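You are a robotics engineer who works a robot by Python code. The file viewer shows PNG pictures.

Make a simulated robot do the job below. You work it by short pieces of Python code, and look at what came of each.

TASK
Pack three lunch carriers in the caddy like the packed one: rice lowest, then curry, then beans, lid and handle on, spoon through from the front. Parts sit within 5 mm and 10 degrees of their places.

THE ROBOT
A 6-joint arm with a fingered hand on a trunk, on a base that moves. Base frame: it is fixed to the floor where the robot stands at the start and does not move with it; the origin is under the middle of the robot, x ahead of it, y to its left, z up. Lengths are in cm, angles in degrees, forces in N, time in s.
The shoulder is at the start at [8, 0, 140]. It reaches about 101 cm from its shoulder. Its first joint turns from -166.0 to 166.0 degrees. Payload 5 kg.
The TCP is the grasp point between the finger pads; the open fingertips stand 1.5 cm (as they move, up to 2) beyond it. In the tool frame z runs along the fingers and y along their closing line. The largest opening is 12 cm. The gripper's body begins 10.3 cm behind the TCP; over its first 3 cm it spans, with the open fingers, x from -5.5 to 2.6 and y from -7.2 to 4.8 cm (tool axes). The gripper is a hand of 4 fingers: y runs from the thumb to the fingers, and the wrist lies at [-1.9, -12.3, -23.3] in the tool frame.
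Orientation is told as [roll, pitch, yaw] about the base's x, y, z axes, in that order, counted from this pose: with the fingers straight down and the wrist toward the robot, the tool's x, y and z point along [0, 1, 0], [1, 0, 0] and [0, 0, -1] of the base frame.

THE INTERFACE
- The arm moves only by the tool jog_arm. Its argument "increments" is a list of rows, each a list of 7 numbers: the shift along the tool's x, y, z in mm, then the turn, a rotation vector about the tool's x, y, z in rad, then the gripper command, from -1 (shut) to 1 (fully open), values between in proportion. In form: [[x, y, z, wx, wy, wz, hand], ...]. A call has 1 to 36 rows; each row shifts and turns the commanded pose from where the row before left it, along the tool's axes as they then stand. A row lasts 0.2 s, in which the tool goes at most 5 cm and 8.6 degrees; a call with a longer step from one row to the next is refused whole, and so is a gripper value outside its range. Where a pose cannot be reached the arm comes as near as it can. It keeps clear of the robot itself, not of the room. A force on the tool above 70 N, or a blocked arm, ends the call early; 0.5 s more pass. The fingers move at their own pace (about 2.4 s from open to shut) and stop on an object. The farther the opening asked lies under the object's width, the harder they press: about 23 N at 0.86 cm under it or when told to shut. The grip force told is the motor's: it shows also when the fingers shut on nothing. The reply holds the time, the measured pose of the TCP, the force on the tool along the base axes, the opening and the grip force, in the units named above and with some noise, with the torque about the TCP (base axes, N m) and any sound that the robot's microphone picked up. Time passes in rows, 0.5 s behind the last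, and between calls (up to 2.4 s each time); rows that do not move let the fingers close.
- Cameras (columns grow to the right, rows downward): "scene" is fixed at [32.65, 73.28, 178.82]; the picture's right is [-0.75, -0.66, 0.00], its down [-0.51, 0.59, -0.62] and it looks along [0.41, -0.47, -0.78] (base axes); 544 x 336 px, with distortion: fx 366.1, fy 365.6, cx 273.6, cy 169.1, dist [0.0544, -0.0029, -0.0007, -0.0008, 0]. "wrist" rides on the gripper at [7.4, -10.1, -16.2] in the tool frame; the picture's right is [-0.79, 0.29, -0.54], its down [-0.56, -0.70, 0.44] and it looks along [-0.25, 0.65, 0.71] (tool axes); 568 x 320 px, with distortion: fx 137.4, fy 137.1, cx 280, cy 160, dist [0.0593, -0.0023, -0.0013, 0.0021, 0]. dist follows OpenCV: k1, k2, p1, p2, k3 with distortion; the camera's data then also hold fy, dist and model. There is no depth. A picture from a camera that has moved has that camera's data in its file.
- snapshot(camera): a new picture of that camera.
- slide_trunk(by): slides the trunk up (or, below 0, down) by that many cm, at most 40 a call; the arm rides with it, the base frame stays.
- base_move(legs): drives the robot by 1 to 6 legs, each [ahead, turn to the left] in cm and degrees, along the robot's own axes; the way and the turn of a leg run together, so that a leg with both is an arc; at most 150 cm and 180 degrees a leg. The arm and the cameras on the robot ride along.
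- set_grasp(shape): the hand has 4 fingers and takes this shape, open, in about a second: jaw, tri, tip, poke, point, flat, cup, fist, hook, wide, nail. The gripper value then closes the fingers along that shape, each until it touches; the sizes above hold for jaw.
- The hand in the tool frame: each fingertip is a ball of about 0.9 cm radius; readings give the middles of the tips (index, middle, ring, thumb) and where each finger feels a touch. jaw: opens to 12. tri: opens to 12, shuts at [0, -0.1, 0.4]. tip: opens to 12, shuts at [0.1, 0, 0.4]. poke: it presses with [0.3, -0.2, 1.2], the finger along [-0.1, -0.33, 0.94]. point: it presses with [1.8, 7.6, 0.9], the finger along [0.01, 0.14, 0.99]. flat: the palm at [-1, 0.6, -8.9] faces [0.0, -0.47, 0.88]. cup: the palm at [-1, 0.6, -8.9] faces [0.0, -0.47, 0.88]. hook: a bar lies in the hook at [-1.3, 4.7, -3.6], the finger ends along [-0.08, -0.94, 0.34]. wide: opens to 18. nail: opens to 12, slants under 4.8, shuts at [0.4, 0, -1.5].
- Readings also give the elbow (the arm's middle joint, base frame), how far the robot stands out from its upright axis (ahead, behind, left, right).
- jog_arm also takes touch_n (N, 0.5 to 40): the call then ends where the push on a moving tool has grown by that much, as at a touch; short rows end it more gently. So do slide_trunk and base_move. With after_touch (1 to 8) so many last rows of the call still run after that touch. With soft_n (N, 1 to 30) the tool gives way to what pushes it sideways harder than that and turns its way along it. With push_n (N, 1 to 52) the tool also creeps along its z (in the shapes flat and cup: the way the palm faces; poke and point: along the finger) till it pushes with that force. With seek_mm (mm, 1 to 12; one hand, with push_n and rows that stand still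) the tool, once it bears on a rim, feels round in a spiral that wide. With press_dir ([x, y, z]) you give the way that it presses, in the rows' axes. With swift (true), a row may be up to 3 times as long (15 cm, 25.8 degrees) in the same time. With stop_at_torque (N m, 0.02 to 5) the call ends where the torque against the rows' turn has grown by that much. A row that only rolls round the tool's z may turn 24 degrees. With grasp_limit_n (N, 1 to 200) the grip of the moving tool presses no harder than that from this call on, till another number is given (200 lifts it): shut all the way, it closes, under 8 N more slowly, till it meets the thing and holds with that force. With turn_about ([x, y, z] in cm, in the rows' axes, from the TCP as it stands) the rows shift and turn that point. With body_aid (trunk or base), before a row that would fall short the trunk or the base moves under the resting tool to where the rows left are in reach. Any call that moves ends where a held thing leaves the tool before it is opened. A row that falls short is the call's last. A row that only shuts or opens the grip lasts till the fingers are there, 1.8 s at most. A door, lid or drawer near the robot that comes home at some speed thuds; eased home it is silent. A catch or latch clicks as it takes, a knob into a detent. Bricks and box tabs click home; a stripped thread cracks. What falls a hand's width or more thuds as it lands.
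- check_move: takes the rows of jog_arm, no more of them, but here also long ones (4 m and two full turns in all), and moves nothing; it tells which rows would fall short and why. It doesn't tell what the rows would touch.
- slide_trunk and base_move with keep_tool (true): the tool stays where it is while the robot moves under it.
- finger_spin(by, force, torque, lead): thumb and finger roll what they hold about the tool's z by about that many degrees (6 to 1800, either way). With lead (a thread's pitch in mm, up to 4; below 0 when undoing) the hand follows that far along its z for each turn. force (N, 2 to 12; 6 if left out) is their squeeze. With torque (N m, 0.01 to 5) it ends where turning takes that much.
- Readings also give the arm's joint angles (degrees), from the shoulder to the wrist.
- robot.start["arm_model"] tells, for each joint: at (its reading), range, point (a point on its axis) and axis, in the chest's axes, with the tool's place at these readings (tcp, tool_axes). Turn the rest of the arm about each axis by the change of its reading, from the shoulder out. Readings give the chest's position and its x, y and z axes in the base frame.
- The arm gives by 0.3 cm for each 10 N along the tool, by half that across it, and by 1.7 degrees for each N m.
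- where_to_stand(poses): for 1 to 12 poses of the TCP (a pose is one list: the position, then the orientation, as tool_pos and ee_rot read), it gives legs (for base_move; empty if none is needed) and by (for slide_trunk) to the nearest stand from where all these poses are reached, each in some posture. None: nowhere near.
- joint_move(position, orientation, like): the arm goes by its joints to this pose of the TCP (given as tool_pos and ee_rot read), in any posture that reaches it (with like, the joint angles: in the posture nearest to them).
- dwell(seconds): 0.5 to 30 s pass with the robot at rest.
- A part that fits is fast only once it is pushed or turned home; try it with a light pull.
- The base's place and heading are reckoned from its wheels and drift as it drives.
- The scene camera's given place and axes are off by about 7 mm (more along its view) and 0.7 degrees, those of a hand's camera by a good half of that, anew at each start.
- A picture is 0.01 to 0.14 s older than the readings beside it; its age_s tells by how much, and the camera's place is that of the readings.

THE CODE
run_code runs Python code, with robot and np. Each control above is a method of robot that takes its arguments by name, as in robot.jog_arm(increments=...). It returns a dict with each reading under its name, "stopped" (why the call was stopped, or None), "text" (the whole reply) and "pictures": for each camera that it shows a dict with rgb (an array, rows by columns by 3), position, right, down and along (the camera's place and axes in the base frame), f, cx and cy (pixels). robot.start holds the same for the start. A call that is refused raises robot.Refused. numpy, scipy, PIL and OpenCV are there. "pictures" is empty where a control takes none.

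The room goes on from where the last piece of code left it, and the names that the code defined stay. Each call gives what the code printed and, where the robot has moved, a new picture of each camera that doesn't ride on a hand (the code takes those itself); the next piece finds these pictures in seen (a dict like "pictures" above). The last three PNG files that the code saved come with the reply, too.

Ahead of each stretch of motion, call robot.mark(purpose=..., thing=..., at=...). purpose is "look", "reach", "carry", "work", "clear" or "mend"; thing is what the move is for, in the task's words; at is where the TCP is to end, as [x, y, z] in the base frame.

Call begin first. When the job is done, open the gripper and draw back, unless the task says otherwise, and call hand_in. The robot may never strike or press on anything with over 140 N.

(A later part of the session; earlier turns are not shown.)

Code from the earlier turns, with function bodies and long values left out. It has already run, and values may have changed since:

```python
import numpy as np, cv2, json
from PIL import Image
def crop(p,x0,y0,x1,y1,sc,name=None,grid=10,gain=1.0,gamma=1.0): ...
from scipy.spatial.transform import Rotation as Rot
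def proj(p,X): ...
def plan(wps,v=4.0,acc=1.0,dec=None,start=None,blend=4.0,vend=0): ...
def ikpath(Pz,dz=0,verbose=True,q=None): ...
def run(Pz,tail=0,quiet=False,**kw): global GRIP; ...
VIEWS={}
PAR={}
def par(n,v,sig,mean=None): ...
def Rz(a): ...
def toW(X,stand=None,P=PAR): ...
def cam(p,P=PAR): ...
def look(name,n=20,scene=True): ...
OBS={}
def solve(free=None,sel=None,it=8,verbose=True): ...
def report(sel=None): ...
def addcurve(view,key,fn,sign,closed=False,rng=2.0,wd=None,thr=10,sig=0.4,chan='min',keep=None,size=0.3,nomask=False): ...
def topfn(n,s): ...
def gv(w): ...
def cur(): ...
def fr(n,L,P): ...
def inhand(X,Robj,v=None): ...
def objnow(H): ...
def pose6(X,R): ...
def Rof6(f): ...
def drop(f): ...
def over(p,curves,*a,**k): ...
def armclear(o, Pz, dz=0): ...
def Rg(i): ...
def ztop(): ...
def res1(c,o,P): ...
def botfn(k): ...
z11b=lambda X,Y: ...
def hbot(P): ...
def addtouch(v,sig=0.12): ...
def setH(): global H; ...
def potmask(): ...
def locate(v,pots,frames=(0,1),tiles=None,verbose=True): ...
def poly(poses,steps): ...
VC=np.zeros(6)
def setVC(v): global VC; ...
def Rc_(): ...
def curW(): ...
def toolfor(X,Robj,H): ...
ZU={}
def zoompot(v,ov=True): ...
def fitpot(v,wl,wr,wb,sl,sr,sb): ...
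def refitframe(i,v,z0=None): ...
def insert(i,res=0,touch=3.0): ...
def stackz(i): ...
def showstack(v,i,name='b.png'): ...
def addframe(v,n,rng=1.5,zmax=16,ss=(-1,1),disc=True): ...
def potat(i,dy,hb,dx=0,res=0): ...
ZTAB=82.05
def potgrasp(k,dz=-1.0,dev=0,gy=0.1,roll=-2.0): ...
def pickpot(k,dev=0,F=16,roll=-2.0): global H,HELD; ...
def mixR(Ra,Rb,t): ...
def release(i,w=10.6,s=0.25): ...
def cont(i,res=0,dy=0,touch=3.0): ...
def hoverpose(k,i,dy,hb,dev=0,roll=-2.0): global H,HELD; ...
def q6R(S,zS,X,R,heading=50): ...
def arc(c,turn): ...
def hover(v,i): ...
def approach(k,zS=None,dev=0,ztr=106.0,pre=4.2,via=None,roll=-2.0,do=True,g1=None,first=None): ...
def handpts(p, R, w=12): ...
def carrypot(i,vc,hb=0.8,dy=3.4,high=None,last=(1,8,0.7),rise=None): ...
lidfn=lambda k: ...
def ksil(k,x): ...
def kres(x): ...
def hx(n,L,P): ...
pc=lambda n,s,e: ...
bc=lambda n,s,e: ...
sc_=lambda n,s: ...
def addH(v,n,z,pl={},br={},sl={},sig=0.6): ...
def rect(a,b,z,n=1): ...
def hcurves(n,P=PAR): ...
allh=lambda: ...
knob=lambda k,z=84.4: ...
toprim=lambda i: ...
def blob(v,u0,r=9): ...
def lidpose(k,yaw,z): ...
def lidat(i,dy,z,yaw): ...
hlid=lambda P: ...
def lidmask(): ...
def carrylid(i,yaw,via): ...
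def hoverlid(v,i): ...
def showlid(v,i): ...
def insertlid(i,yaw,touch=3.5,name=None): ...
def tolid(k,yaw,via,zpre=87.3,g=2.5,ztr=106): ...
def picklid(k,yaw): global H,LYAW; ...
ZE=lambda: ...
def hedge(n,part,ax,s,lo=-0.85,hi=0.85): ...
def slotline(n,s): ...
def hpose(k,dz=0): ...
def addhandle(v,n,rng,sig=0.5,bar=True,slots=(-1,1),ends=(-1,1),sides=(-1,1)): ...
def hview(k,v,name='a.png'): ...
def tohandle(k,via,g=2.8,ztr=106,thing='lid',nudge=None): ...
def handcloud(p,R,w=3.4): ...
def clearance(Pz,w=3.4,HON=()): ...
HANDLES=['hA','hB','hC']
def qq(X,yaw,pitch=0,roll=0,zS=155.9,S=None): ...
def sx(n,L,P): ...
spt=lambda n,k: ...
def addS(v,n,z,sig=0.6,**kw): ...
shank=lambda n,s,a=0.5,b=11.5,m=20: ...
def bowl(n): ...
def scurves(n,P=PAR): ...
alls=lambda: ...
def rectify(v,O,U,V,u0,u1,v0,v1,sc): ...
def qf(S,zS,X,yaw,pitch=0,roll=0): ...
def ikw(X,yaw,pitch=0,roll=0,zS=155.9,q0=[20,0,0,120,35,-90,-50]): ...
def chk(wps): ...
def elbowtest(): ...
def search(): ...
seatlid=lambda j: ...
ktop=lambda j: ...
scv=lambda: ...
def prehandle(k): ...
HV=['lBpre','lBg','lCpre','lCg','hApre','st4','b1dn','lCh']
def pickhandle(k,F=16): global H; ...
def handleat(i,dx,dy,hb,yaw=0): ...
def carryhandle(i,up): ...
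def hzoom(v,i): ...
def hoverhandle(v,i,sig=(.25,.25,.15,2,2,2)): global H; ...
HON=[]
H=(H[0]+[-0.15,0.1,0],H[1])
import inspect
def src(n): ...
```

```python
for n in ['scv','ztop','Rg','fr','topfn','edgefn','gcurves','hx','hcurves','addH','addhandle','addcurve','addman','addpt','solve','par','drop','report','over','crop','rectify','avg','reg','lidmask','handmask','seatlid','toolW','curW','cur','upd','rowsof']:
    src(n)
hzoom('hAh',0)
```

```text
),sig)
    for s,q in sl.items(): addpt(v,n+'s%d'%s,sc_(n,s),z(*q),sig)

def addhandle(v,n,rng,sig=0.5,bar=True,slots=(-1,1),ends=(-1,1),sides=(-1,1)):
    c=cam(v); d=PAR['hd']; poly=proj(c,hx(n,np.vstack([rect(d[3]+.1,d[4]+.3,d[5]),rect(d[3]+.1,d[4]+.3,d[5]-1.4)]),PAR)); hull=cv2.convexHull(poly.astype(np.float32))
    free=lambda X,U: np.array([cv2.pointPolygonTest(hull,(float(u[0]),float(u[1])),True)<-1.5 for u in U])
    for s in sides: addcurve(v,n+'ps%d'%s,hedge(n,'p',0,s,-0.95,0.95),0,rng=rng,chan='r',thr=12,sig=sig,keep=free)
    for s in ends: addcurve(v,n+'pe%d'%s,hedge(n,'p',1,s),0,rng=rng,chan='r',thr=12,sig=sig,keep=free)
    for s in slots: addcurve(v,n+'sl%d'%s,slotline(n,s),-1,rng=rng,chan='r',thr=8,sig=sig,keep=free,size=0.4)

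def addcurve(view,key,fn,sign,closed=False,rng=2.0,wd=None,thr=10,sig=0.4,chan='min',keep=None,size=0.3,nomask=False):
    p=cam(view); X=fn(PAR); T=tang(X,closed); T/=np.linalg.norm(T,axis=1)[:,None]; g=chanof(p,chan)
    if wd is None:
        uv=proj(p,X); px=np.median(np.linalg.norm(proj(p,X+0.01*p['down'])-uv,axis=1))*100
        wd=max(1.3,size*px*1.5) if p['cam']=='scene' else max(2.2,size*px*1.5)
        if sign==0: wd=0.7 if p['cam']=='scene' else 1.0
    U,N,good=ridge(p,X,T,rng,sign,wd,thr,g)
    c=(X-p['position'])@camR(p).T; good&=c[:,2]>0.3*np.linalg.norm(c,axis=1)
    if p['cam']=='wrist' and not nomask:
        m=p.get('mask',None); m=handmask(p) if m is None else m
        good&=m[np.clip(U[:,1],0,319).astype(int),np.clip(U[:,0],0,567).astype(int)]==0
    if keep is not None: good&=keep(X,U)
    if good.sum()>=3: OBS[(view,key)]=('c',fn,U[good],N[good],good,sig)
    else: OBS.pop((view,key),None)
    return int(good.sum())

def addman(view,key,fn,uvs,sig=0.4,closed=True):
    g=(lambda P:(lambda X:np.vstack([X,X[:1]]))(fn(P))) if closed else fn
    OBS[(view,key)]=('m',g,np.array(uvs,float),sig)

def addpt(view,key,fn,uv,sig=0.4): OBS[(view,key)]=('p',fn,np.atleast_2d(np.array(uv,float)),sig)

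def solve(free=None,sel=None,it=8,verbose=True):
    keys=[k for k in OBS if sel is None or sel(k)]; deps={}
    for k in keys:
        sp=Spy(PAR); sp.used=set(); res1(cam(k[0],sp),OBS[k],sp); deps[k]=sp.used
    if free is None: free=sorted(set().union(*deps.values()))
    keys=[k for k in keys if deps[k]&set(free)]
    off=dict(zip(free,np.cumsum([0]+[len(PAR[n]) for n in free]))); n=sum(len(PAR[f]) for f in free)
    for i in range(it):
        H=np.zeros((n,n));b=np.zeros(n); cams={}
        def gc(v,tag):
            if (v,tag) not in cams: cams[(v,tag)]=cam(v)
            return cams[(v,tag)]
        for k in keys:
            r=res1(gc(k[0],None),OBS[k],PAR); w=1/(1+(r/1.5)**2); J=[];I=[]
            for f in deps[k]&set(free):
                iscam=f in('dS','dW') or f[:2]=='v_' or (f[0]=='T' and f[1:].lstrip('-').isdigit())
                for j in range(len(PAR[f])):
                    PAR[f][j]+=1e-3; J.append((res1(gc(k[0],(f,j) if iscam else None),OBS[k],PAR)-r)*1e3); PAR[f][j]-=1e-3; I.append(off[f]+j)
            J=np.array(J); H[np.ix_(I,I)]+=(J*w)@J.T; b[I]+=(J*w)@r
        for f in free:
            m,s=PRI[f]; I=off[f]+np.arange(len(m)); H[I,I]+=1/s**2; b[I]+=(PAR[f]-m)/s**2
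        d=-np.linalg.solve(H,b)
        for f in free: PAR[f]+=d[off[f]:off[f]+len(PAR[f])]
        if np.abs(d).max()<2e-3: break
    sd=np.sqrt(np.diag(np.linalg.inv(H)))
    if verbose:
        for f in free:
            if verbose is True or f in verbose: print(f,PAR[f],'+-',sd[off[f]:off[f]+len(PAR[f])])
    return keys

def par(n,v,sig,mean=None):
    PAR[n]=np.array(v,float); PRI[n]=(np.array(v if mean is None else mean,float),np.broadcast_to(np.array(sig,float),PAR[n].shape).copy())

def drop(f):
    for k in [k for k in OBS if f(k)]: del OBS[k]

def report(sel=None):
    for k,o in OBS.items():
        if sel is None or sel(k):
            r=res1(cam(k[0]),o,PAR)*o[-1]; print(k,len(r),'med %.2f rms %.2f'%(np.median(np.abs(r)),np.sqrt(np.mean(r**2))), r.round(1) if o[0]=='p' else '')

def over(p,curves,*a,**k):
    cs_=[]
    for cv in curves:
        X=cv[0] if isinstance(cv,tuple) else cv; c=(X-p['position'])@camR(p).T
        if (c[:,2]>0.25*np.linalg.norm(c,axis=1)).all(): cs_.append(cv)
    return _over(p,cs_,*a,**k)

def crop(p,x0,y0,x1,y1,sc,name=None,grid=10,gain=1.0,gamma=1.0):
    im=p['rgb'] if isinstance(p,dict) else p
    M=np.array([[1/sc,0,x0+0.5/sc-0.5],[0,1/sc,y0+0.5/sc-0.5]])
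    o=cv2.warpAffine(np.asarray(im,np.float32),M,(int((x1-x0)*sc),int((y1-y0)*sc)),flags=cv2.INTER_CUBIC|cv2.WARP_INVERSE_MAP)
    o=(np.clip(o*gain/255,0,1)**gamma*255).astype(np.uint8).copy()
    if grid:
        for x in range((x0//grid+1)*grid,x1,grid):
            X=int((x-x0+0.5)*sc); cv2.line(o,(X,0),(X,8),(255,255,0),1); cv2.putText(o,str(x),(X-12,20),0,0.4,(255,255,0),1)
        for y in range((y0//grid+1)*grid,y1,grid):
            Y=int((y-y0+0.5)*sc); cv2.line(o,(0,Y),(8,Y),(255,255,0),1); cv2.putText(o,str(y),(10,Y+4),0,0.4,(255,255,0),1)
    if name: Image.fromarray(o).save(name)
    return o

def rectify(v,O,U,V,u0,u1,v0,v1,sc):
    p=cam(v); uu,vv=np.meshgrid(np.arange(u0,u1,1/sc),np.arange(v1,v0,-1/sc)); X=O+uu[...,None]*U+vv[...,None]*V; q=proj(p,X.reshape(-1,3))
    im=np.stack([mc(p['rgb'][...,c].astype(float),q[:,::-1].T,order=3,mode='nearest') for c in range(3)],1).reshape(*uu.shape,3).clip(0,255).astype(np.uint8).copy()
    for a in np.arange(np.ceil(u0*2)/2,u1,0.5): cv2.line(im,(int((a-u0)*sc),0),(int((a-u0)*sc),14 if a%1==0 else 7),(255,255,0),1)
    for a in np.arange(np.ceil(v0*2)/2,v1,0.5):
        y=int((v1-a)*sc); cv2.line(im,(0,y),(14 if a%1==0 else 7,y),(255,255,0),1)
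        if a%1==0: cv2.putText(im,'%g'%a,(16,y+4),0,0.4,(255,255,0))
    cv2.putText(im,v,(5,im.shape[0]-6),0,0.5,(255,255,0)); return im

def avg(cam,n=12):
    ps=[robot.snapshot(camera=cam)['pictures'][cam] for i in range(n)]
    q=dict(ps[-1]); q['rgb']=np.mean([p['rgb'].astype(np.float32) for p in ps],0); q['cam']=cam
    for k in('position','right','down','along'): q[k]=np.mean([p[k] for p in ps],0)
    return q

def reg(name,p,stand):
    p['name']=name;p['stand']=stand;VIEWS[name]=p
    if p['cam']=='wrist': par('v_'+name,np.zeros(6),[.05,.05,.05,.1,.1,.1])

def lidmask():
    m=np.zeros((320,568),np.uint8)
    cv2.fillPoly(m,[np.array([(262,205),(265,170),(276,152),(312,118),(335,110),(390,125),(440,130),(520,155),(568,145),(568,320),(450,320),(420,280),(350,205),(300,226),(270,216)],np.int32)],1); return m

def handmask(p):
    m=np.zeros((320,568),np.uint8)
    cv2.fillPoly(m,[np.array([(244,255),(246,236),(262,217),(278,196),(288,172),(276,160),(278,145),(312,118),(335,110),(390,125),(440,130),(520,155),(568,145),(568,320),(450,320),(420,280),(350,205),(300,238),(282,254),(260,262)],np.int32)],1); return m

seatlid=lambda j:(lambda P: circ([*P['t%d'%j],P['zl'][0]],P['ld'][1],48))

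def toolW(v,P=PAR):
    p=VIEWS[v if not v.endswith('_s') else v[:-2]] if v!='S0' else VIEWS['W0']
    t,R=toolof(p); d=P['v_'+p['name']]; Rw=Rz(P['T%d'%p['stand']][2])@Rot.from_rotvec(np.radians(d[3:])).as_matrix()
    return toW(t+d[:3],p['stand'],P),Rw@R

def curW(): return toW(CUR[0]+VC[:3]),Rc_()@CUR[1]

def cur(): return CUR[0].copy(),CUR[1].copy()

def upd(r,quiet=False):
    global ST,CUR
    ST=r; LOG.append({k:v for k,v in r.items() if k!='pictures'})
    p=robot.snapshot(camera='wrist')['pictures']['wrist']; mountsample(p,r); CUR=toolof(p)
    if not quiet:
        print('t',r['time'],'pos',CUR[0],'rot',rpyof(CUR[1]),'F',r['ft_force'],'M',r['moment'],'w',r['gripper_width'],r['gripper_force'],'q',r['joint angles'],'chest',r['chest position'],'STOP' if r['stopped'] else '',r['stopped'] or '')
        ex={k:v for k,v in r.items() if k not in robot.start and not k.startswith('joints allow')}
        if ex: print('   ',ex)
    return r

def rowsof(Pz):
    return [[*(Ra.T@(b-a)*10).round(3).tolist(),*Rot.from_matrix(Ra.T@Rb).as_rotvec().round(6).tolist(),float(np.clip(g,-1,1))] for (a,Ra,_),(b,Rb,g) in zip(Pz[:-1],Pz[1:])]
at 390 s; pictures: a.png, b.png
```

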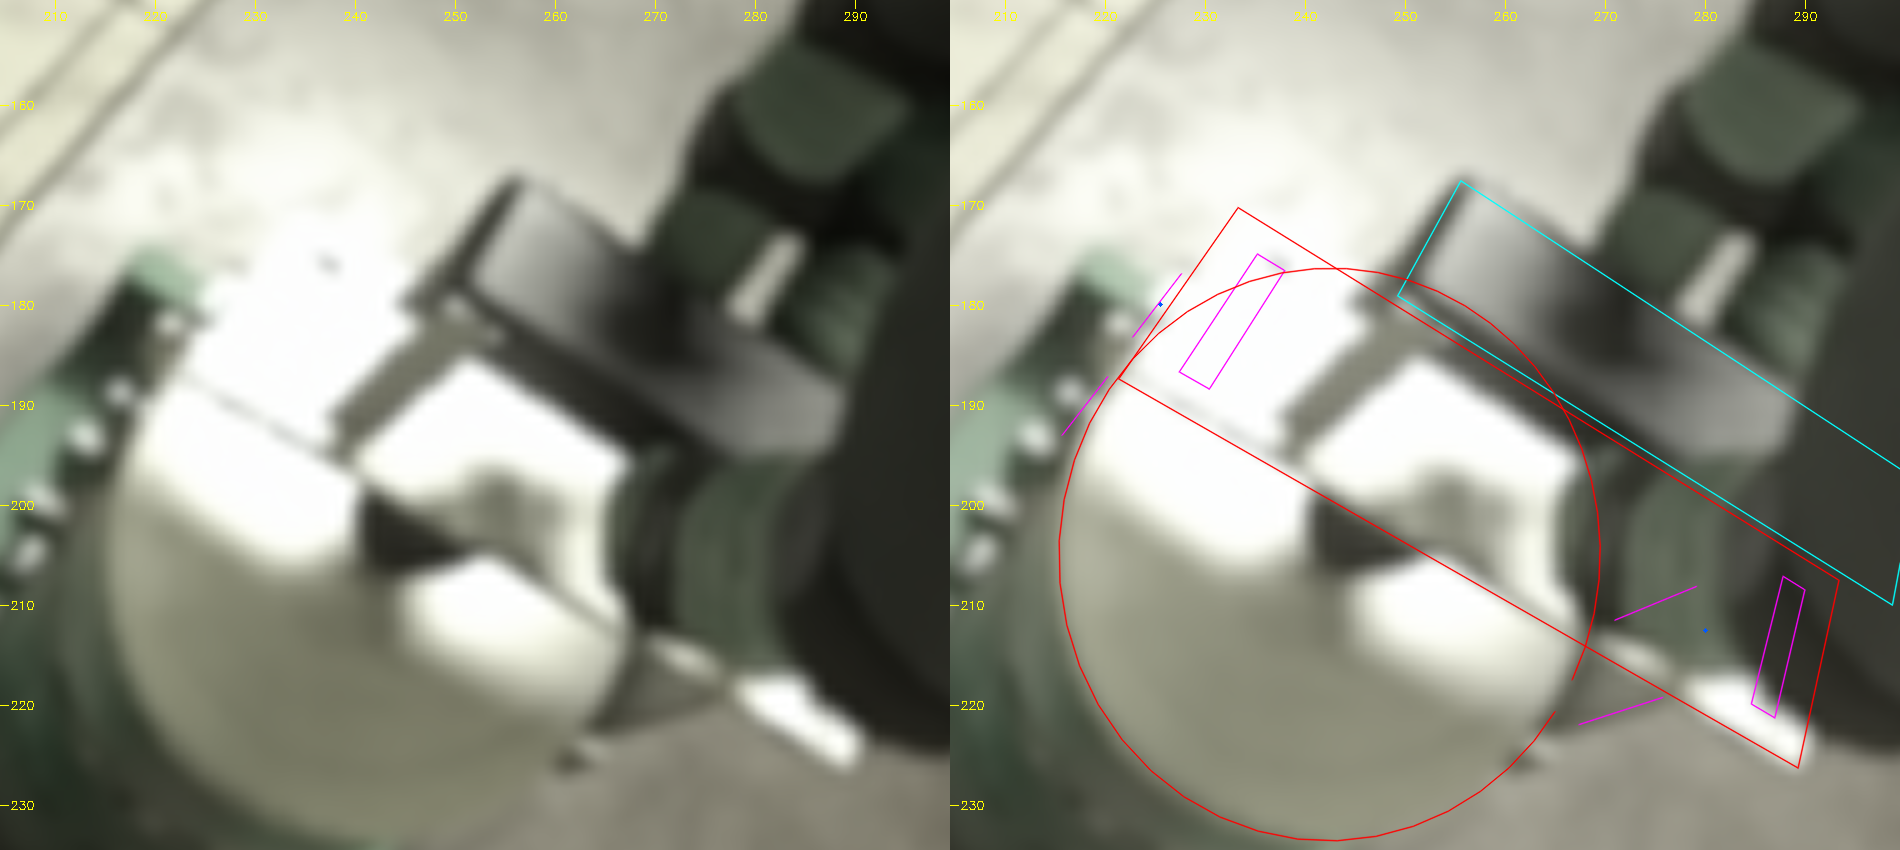

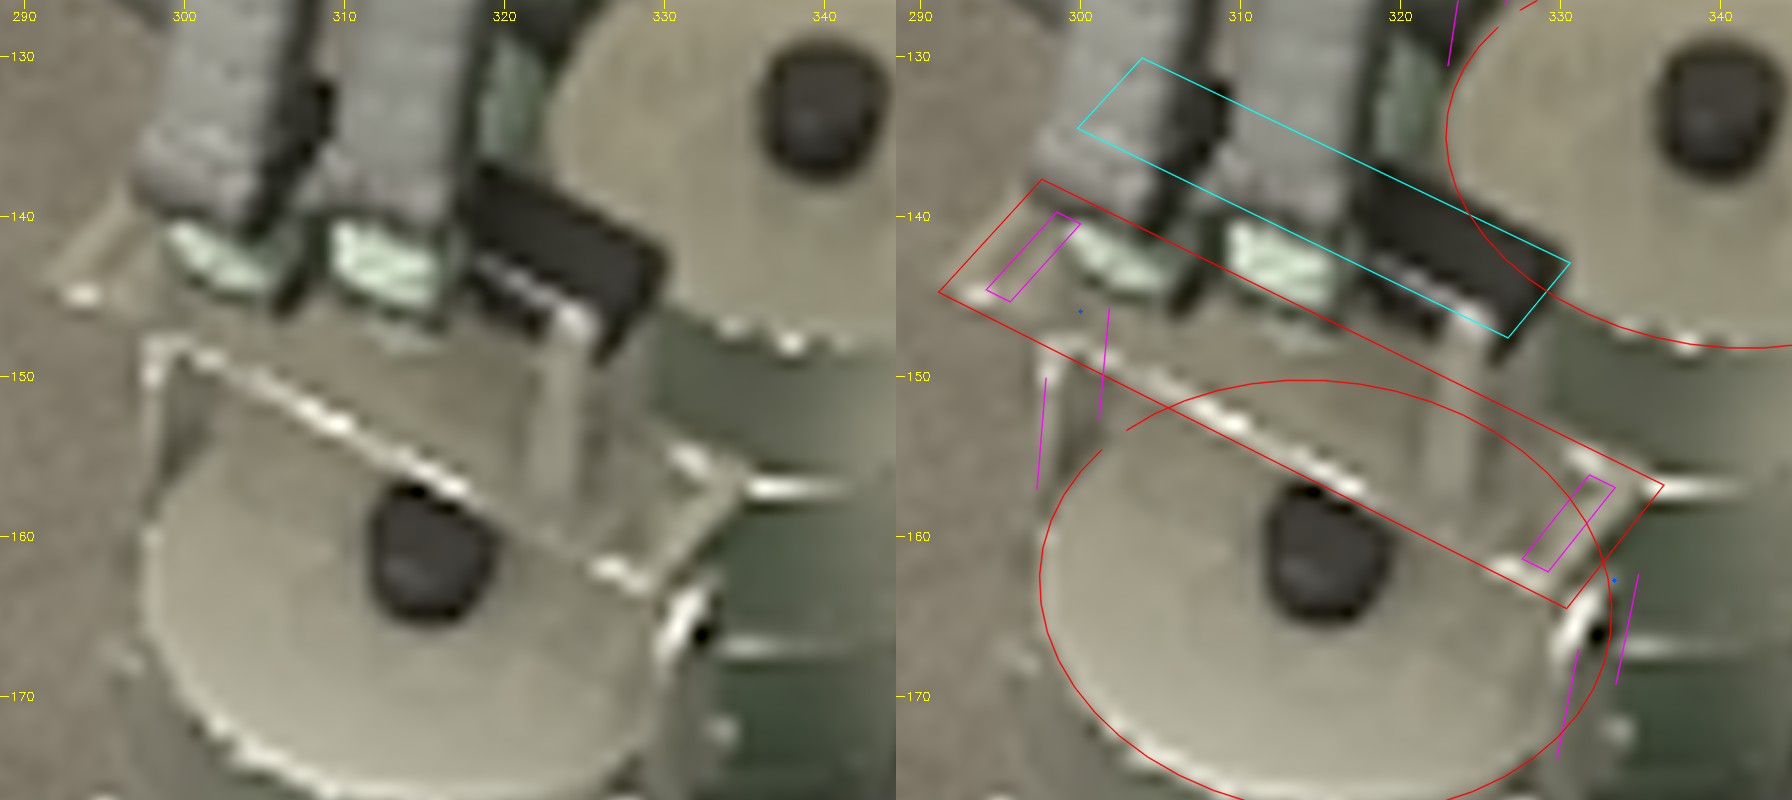

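```python
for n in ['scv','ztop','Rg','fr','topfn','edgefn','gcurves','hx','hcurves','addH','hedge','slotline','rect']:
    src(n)
print({k:PAR[k] for k in PAR if not k.startswith('v_')})
print(list(VIEWS)[-50:])
cv=hcurves('hA'); bx=(205,150,300,235)
Image.fromarray(np.hstack([crop(cam('hAg'),*bx,10,gamma=1.0),over(cam('hAg'),cv,bx,10)])).save('a.png')
```

```text
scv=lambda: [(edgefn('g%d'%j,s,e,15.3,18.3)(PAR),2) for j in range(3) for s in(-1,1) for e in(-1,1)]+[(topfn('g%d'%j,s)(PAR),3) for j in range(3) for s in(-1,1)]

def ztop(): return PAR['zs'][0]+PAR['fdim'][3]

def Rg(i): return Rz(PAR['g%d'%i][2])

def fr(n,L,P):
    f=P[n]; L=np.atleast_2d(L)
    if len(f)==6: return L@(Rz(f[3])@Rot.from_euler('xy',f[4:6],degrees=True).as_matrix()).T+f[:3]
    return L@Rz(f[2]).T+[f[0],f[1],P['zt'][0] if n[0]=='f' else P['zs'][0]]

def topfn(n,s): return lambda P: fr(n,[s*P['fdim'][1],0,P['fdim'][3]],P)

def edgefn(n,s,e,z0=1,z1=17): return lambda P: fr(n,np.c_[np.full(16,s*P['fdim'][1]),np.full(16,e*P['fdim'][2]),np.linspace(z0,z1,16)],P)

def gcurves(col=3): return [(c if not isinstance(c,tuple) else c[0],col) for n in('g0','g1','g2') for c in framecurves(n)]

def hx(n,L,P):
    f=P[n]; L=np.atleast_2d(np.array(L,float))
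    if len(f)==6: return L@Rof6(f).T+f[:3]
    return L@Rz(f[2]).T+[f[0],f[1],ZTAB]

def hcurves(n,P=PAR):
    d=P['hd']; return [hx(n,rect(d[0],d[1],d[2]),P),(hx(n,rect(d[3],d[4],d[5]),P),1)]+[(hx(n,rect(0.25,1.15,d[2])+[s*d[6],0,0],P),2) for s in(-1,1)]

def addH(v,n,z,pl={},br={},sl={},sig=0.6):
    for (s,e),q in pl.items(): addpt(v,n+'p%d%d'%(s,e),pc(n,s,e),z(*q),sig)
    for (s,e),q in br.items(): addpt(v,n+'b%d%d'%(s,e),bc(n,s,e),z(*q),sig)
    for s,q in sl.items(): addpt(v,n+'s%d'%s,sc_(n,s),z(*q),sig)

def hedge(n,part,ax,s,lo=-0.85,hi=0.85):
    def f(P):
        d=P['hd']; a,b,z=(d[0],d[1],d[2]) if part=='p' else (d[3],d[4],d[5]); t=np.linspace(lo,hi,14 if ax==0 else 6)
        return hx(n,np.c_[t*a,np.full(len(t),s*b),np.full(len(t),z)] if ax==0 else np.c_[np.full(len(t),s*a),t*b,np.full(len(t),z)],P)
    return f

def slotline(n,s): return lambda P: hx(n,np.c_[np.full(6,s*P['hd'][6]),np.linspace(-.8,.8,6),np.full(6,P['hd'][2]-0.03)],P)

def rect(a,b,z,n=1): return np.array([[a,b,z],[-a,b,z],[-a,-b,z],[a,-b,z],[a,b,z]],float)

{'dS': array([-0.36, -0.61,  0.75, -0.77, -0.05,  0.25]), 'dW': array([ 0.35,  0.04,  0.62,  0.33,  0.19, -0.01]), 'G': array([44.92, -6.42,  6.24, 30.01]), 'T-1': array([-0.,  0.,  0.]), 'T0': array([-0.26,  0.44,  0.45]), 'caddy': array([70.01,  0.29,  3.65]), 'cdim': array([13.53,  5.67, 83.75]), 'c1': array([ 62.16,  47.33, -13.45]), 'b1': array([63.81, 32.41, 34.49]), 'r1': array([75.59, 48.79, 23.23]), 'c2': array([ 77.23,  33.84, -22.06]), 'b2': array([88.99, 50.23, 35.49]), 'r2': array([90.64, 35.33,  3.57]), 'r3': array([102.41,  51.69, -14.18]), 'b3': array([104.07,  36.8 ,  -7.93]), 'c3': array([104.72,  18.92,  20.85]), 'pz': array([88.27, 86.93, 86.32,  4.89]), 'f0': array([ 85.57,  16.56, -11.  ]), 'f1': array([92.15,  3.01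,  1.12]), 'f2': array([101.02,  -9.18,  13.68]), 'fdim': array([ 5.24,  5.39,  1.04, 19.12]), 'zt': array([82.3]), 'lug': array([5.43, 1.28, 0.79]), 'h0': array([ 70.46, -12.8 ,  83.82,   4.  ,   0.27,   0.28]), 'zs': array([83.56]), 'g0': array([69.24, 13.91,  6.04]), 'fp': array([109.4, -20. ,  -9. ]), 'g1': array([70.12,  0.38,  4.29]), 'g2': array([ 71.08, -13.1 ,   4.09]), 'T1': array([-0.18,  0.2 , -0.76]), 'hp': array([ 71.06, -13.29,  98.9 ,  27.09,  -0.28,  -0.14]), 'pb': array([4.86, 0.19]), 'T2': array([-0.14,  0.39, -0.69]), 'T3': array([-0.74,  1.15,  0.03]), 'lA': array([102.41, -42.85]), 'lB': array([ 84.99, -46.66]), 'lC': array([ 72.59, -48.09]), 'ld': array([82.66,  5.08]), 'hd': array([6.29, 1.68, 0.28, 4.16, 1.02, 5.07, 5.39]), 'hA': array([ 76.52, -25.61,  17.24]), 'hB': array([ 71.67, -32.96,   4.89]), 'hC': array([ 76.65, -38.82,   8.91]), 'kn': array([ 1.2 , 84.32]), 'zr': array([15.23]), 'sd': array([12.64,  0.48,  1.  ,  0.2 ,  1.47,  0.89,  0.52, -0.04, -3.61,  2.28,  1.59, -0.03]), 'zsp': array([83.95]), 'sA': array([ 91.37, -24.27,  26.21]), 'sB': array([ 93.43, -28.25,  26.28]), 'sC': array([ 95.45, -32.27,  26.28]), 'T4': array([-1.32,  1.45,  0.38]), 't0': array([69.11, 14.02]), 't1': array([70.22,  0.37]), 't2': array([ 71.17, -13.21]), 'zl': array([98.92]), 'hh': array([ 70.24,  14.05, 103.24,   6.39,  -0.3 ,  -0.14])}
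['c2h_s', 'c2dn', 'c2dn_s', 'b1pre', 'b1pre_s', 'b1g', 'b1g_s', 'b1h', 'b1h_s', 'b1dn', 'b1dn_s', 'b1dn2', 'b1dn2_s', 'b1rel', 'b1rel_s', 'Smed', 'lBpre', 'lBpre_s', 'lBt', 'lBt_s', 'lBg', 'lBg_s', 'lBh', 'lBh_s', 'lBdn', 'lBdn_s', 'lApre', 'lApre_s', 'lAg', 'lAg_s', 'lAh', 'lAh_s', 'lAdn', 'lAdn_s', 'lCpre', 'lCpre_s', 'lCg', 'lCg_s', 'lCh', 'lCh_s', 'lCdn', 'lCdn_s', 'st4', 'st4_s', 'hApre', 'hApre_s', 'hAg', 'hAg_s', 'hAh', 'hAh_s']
at 390 s; pictures: a.png
```

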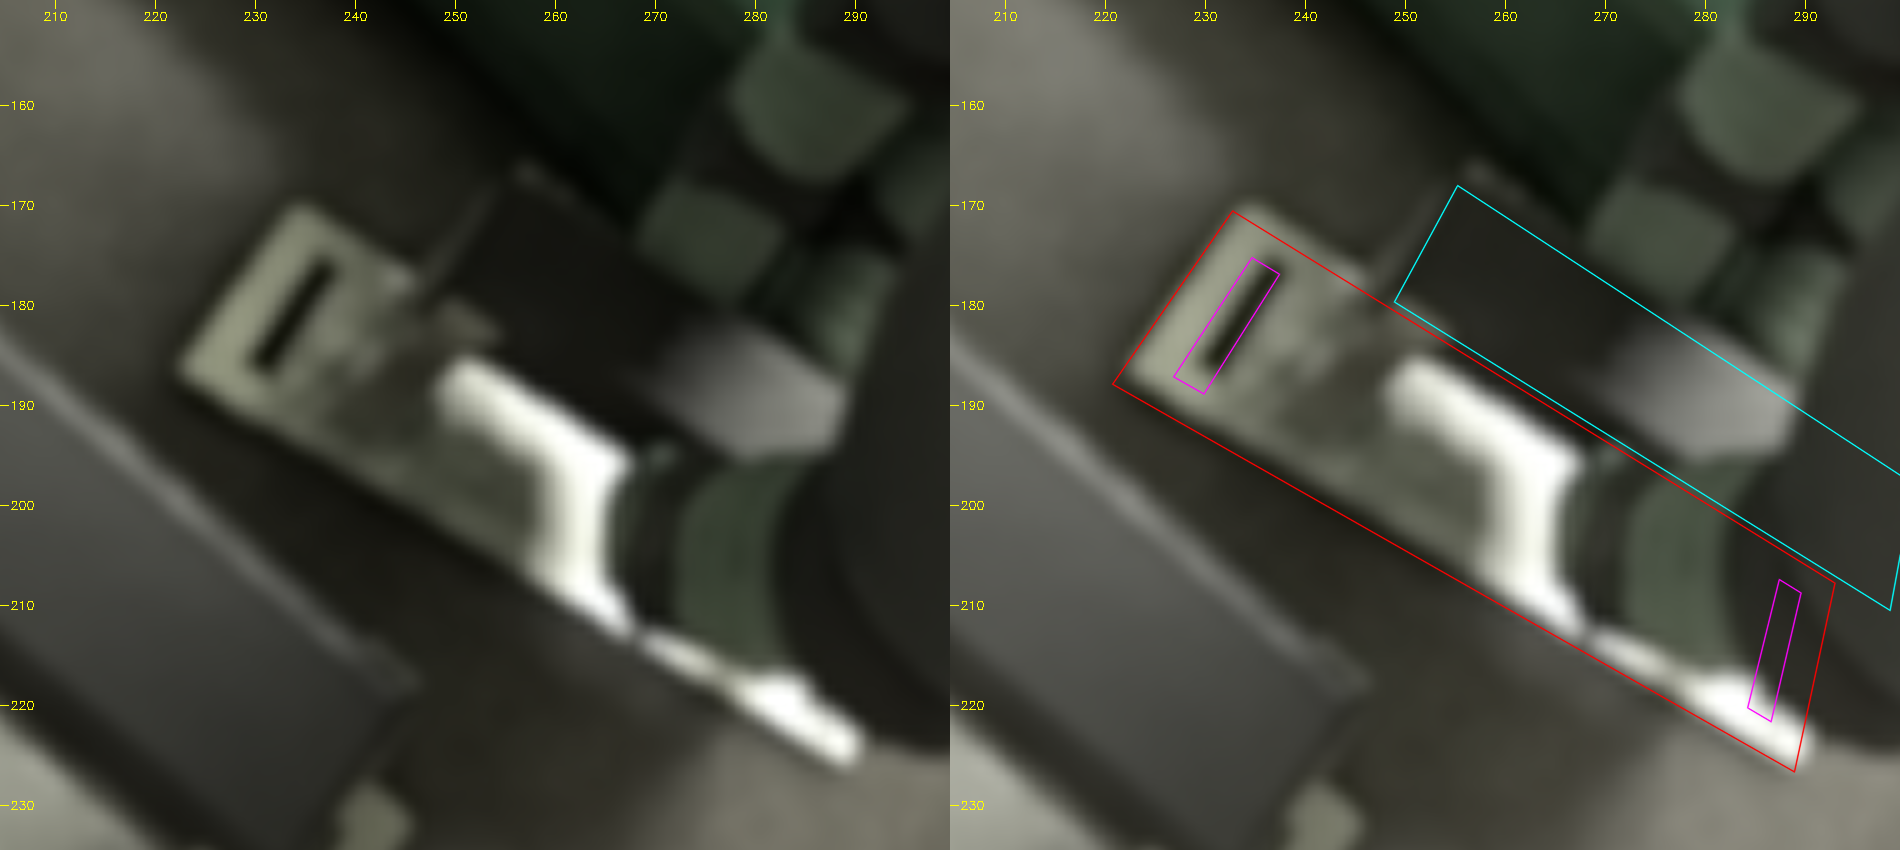

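```python
cv=scv()+[seatlid(j)(PAR) for j in range(3)]
# mean of scene views with all lids on
ims=[VIEWS[v]['rgb'] for v in('st4_s','hApre_s','hAg_s')]
pm=dict(cam('hApre_s')); pm['rgb']=np.median(ims,0)
bx=(288,85,385,180)
Image.fromarray(np.hstack([crop(pm,*bx,10,gamma=.8),over(pm,cv,bx,10)])).save('a.png')
out=[]
for v in('lBh','lBdn','lAh','lAdn','lCh','lCdn','st4','hApre','hAh'):
    c=cam(v); print(v,c['position'],[proj(c,topfn('g0',s)(PAR))[0].round(1) for s in(-1,1)])
print([k for k in OBS if 'g0' in k[1]])
```

```text
lBh [ 58.07  13.37 121.72] [array([225. , 205.1]), array([270.8, 160.4])]
lBdn [ 57.55  16.89 116.41] [array([264.2, 218. ]), array([303.4, 161.9])]
lAh [ 59.54  -8.35 121.54] [array([231.7, 104.8]), array([279.7, 119.4])]
lAdn [ 59.43  -5.29 116.48] [array([240.9,  94.7]), array([295.6, 114. ])]
lCh [ 60.1  -21.95 121.56] [array([230.1,  59. ]), array([271.6,  79.6])]
lCdn [ 60.42 -18.64 116.41] [array([234.7,  40.8]), array([282.4,  68.6])]
st4 [ 61.88 -22.86 122.88] [array([219.4,  58.8]), array([262.5,  79.2])]
hApre [ 72.81 -37.14 105.5 ] [array([346.2,  42.8]), array([372.6,  74.3])]
hAh [ 64.6    3.24 123.79] [array([225.6, 179.9]), array([280.1, 212.6])]
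[('c3h', 'g0e-1-1'), ('c3h', 'g0e-11'), ('c3h_s', 'g0e-1-1'), ('c3h_s', 'g0e-11'), ('b2h', 'g0disc'), ('b2h', 'g0e-1-1'), ('b2h', 'g0e-11'), ('st3', 'g0rim3'), ('r2h', 'g0rim3'), ('c2h', 'g0rim3'), ('b1h', 'g0rim3'), ('lBpre_s', 'g0top'), ('lBh', 'g0top')]
at 390 s; pictures: a.png
```

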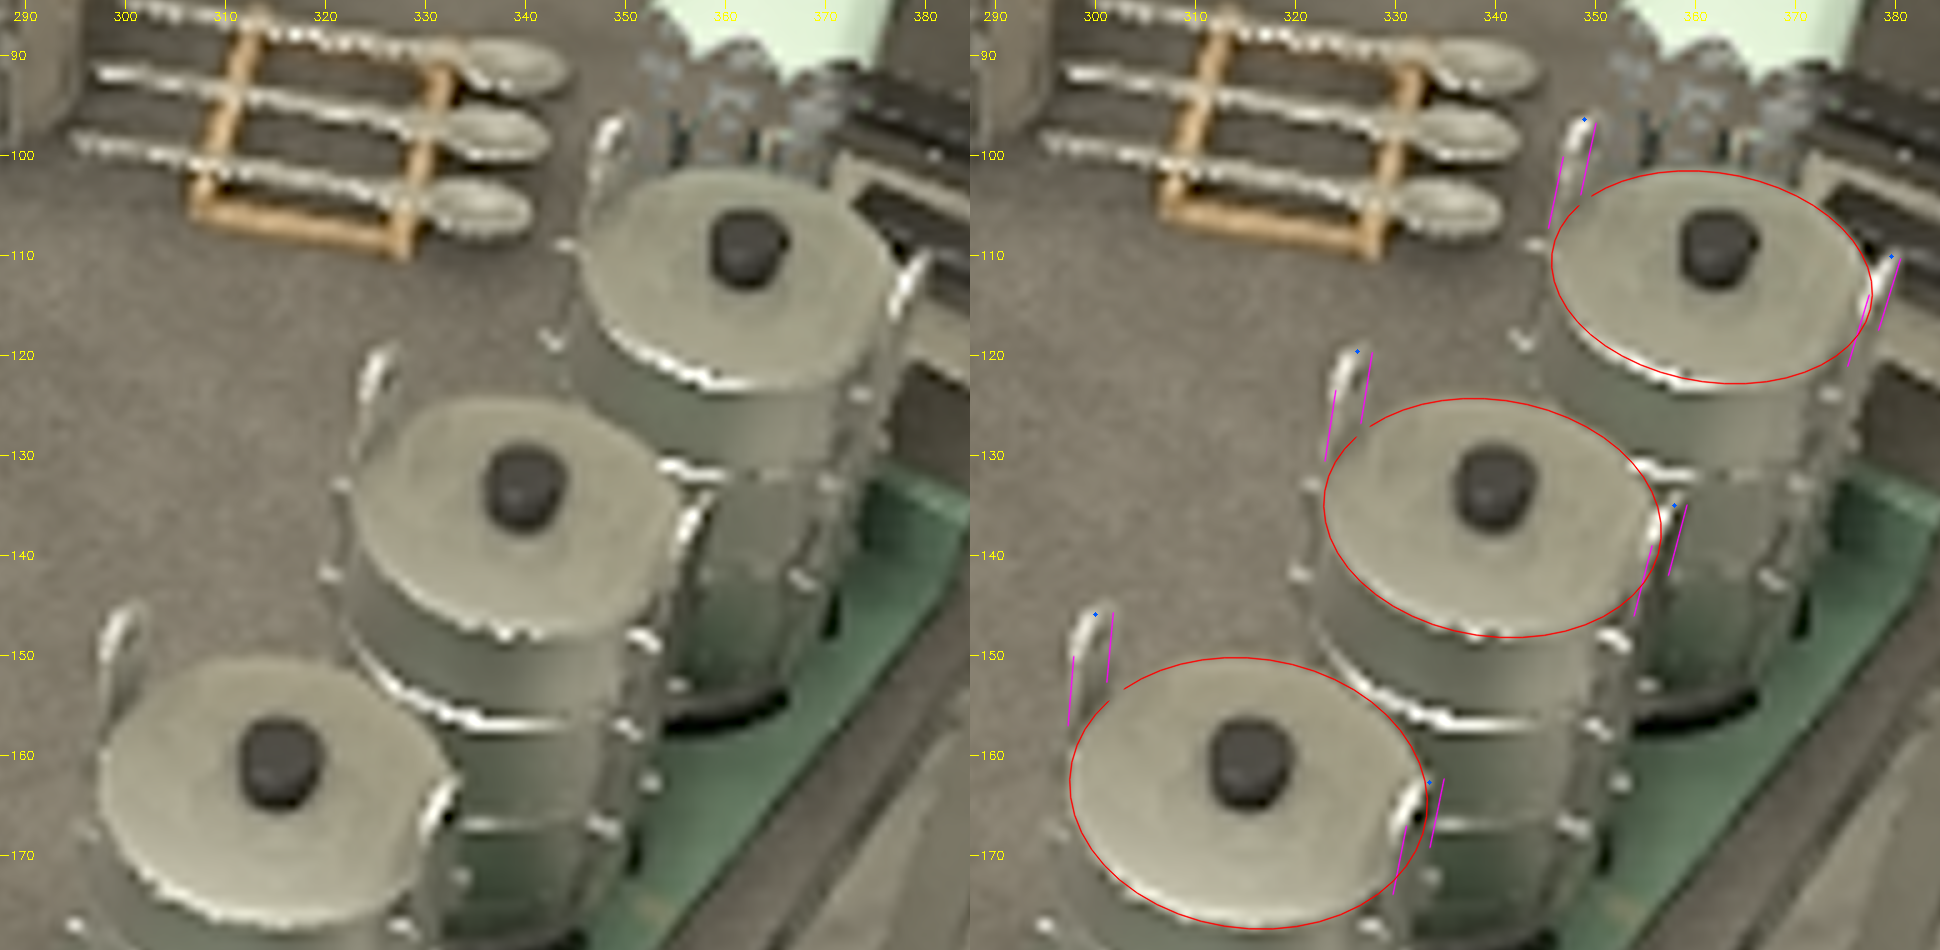

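```python
def strapout(j,s,P=PAR,z0=13,dx=0):
    w=P['fdim'][2]; top=P['fdim'][3]; a=np.linspace(0,np.pi,15)
    L=np.vstack([[s*P['fdim'][1]+dx,w,z0],np.c_[np.full(15,s*P['fdim'][1]+dx),w*np.cos(a),top-w+w*np.sin(a)],[s*P['fdim'][1]+dx,-w,z0]])
    return fr('g%d'%j,L,P)
rows=[]
for s in(-1,1):
    A=[];B=[]
    for v in('lBh','lBdn','lAh','lAdn','st4','hAh'):
        c=cam(v); u=np.round(proj(c,topfn('g0',s)(PAR))[0]).astype(int); bx=(u[0]-18,u[1]-10,u[0]+10,u[1]+18)
        A.append(crop(c,*bx,11,gamma=1.0)); B.append(over(c,[strapout(0,s)],bx,11))
    rows+=[np.hstack(A),np.hstack(B)]
Image.fromarray(np.vstack(rows)).save('a.png')
```

```text
at 390 s; pictures: a.png
```

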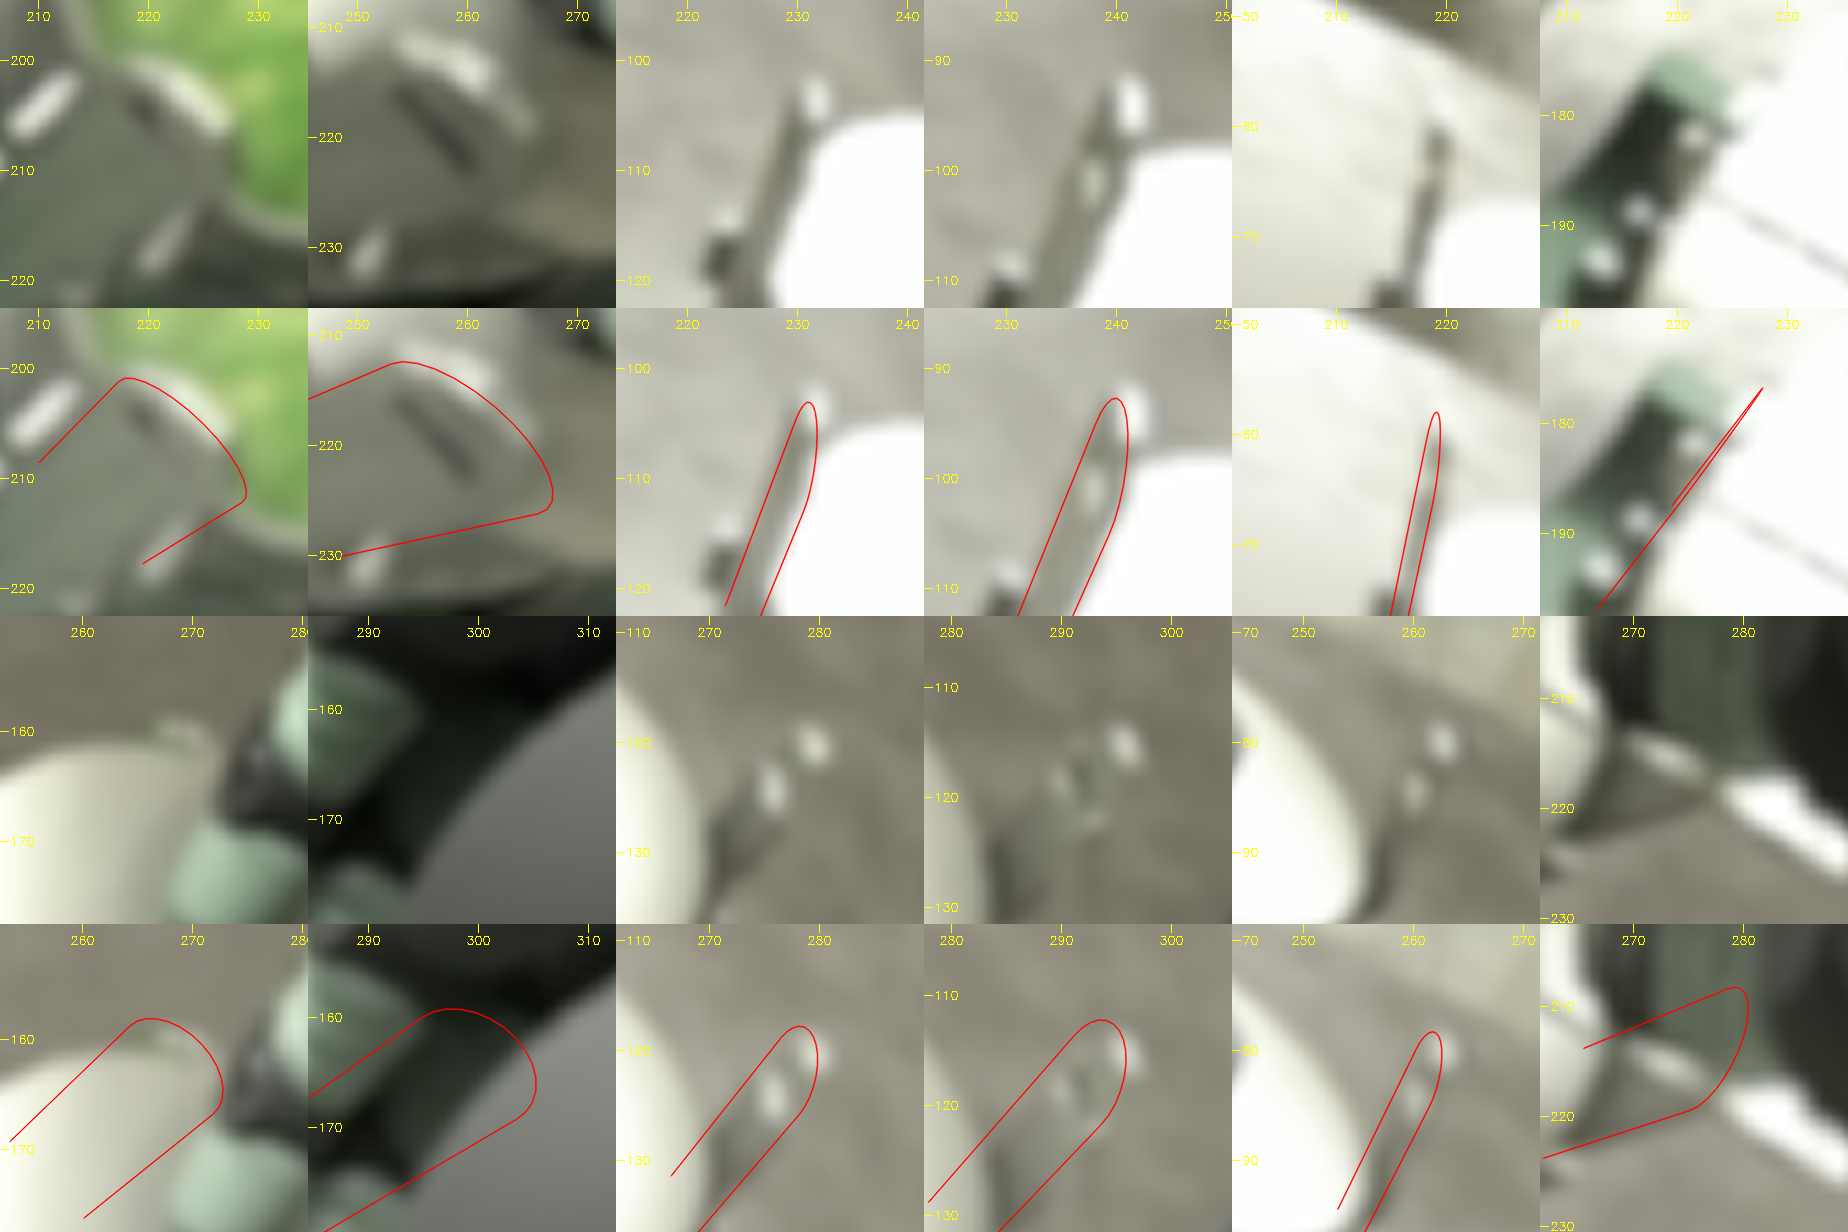

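```python
def refitH(v,k):
    # pose of the held handle from the glare-free picture v; result relative to the tool
    VIEWS[v]['mask']=lidmask()
    drop(lambda q:q[1].startswith('hh')); par('hh',[*PAR[k][:2],ZTAB,PAR[k][2],0,0],(.3,.3,.08,2,1.5,.7))
    for rng in(2.5,1.2): addhandle(v,'hh',rng); solve(['hh'],verbose=rng==1.2)
    report(lambda q:q[1].startswith('hh')); Hn=inhand(PAR['hh'][:3],Rof6(PAR['hh']),v); drop(lambda q:q[1].startswith('hh'))
    return Hn
hh_keep=PAR['hh'].copy(); H_old=H
Hg=refitH('hAg','hA'); print(Hg[0],H_old[0],np.degrees(Rot.from_matrix(Hg[1]@H_old[1].T).as_rotvec()))
bx=(215,160,300,232)
a1=over(cam('hAg'),hcurves('hh'),bx,11)
PAR['hh'][:]=pose6(*objnow(Hg)); print(PAR['hh'],hh_keep)
a2=over(cam('hAh'),hcurves('hh')+[(strapout(0,s),3) for s in(-1,1)],bx,11)
Image.fromarray(np.hstack([a1,a2])).save('a.png')
u=ZU['hAh']; bx=(u[0],u[1],u[0]+56,u[1]+50)
Image.fromarray(np.hstack([crop(cam('hAh_s'),*bx,16,gamma=.8),over(cam('hAh_s'),hcurves('hh')+[(strapout(0,s),3) for s in(-1,1)],bx,16)])).save('b.png')
```

```text
hh [ 76.56 -25.43  82.07  16.5    0.57   0.14] +- [0.02 0.05 0.08 0.43 1.25 0.67]
('hAg', 'hhps-1') 12 med 0.06 rms 0.16 
('hAg', 'hhps1') 3 med 0.11 rms 0.17 
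('hAg', 'hhpe-1') 6 med 0.17 rms 0.19 
('hAg', 'hhsl-1') 6 med 0.19 rms 0.20 
[-0.02 -0.23  5.01] [ 0.04 -0.3   5.03] [-0.55  0.45  0.51]
[ 70.29  14.13 103.26   5.9    0.25   0.33] [ 70.24  14.05 103.24   6.39  -0.3   -0.14]
at 390 s; pictures: a.png, b.png
```

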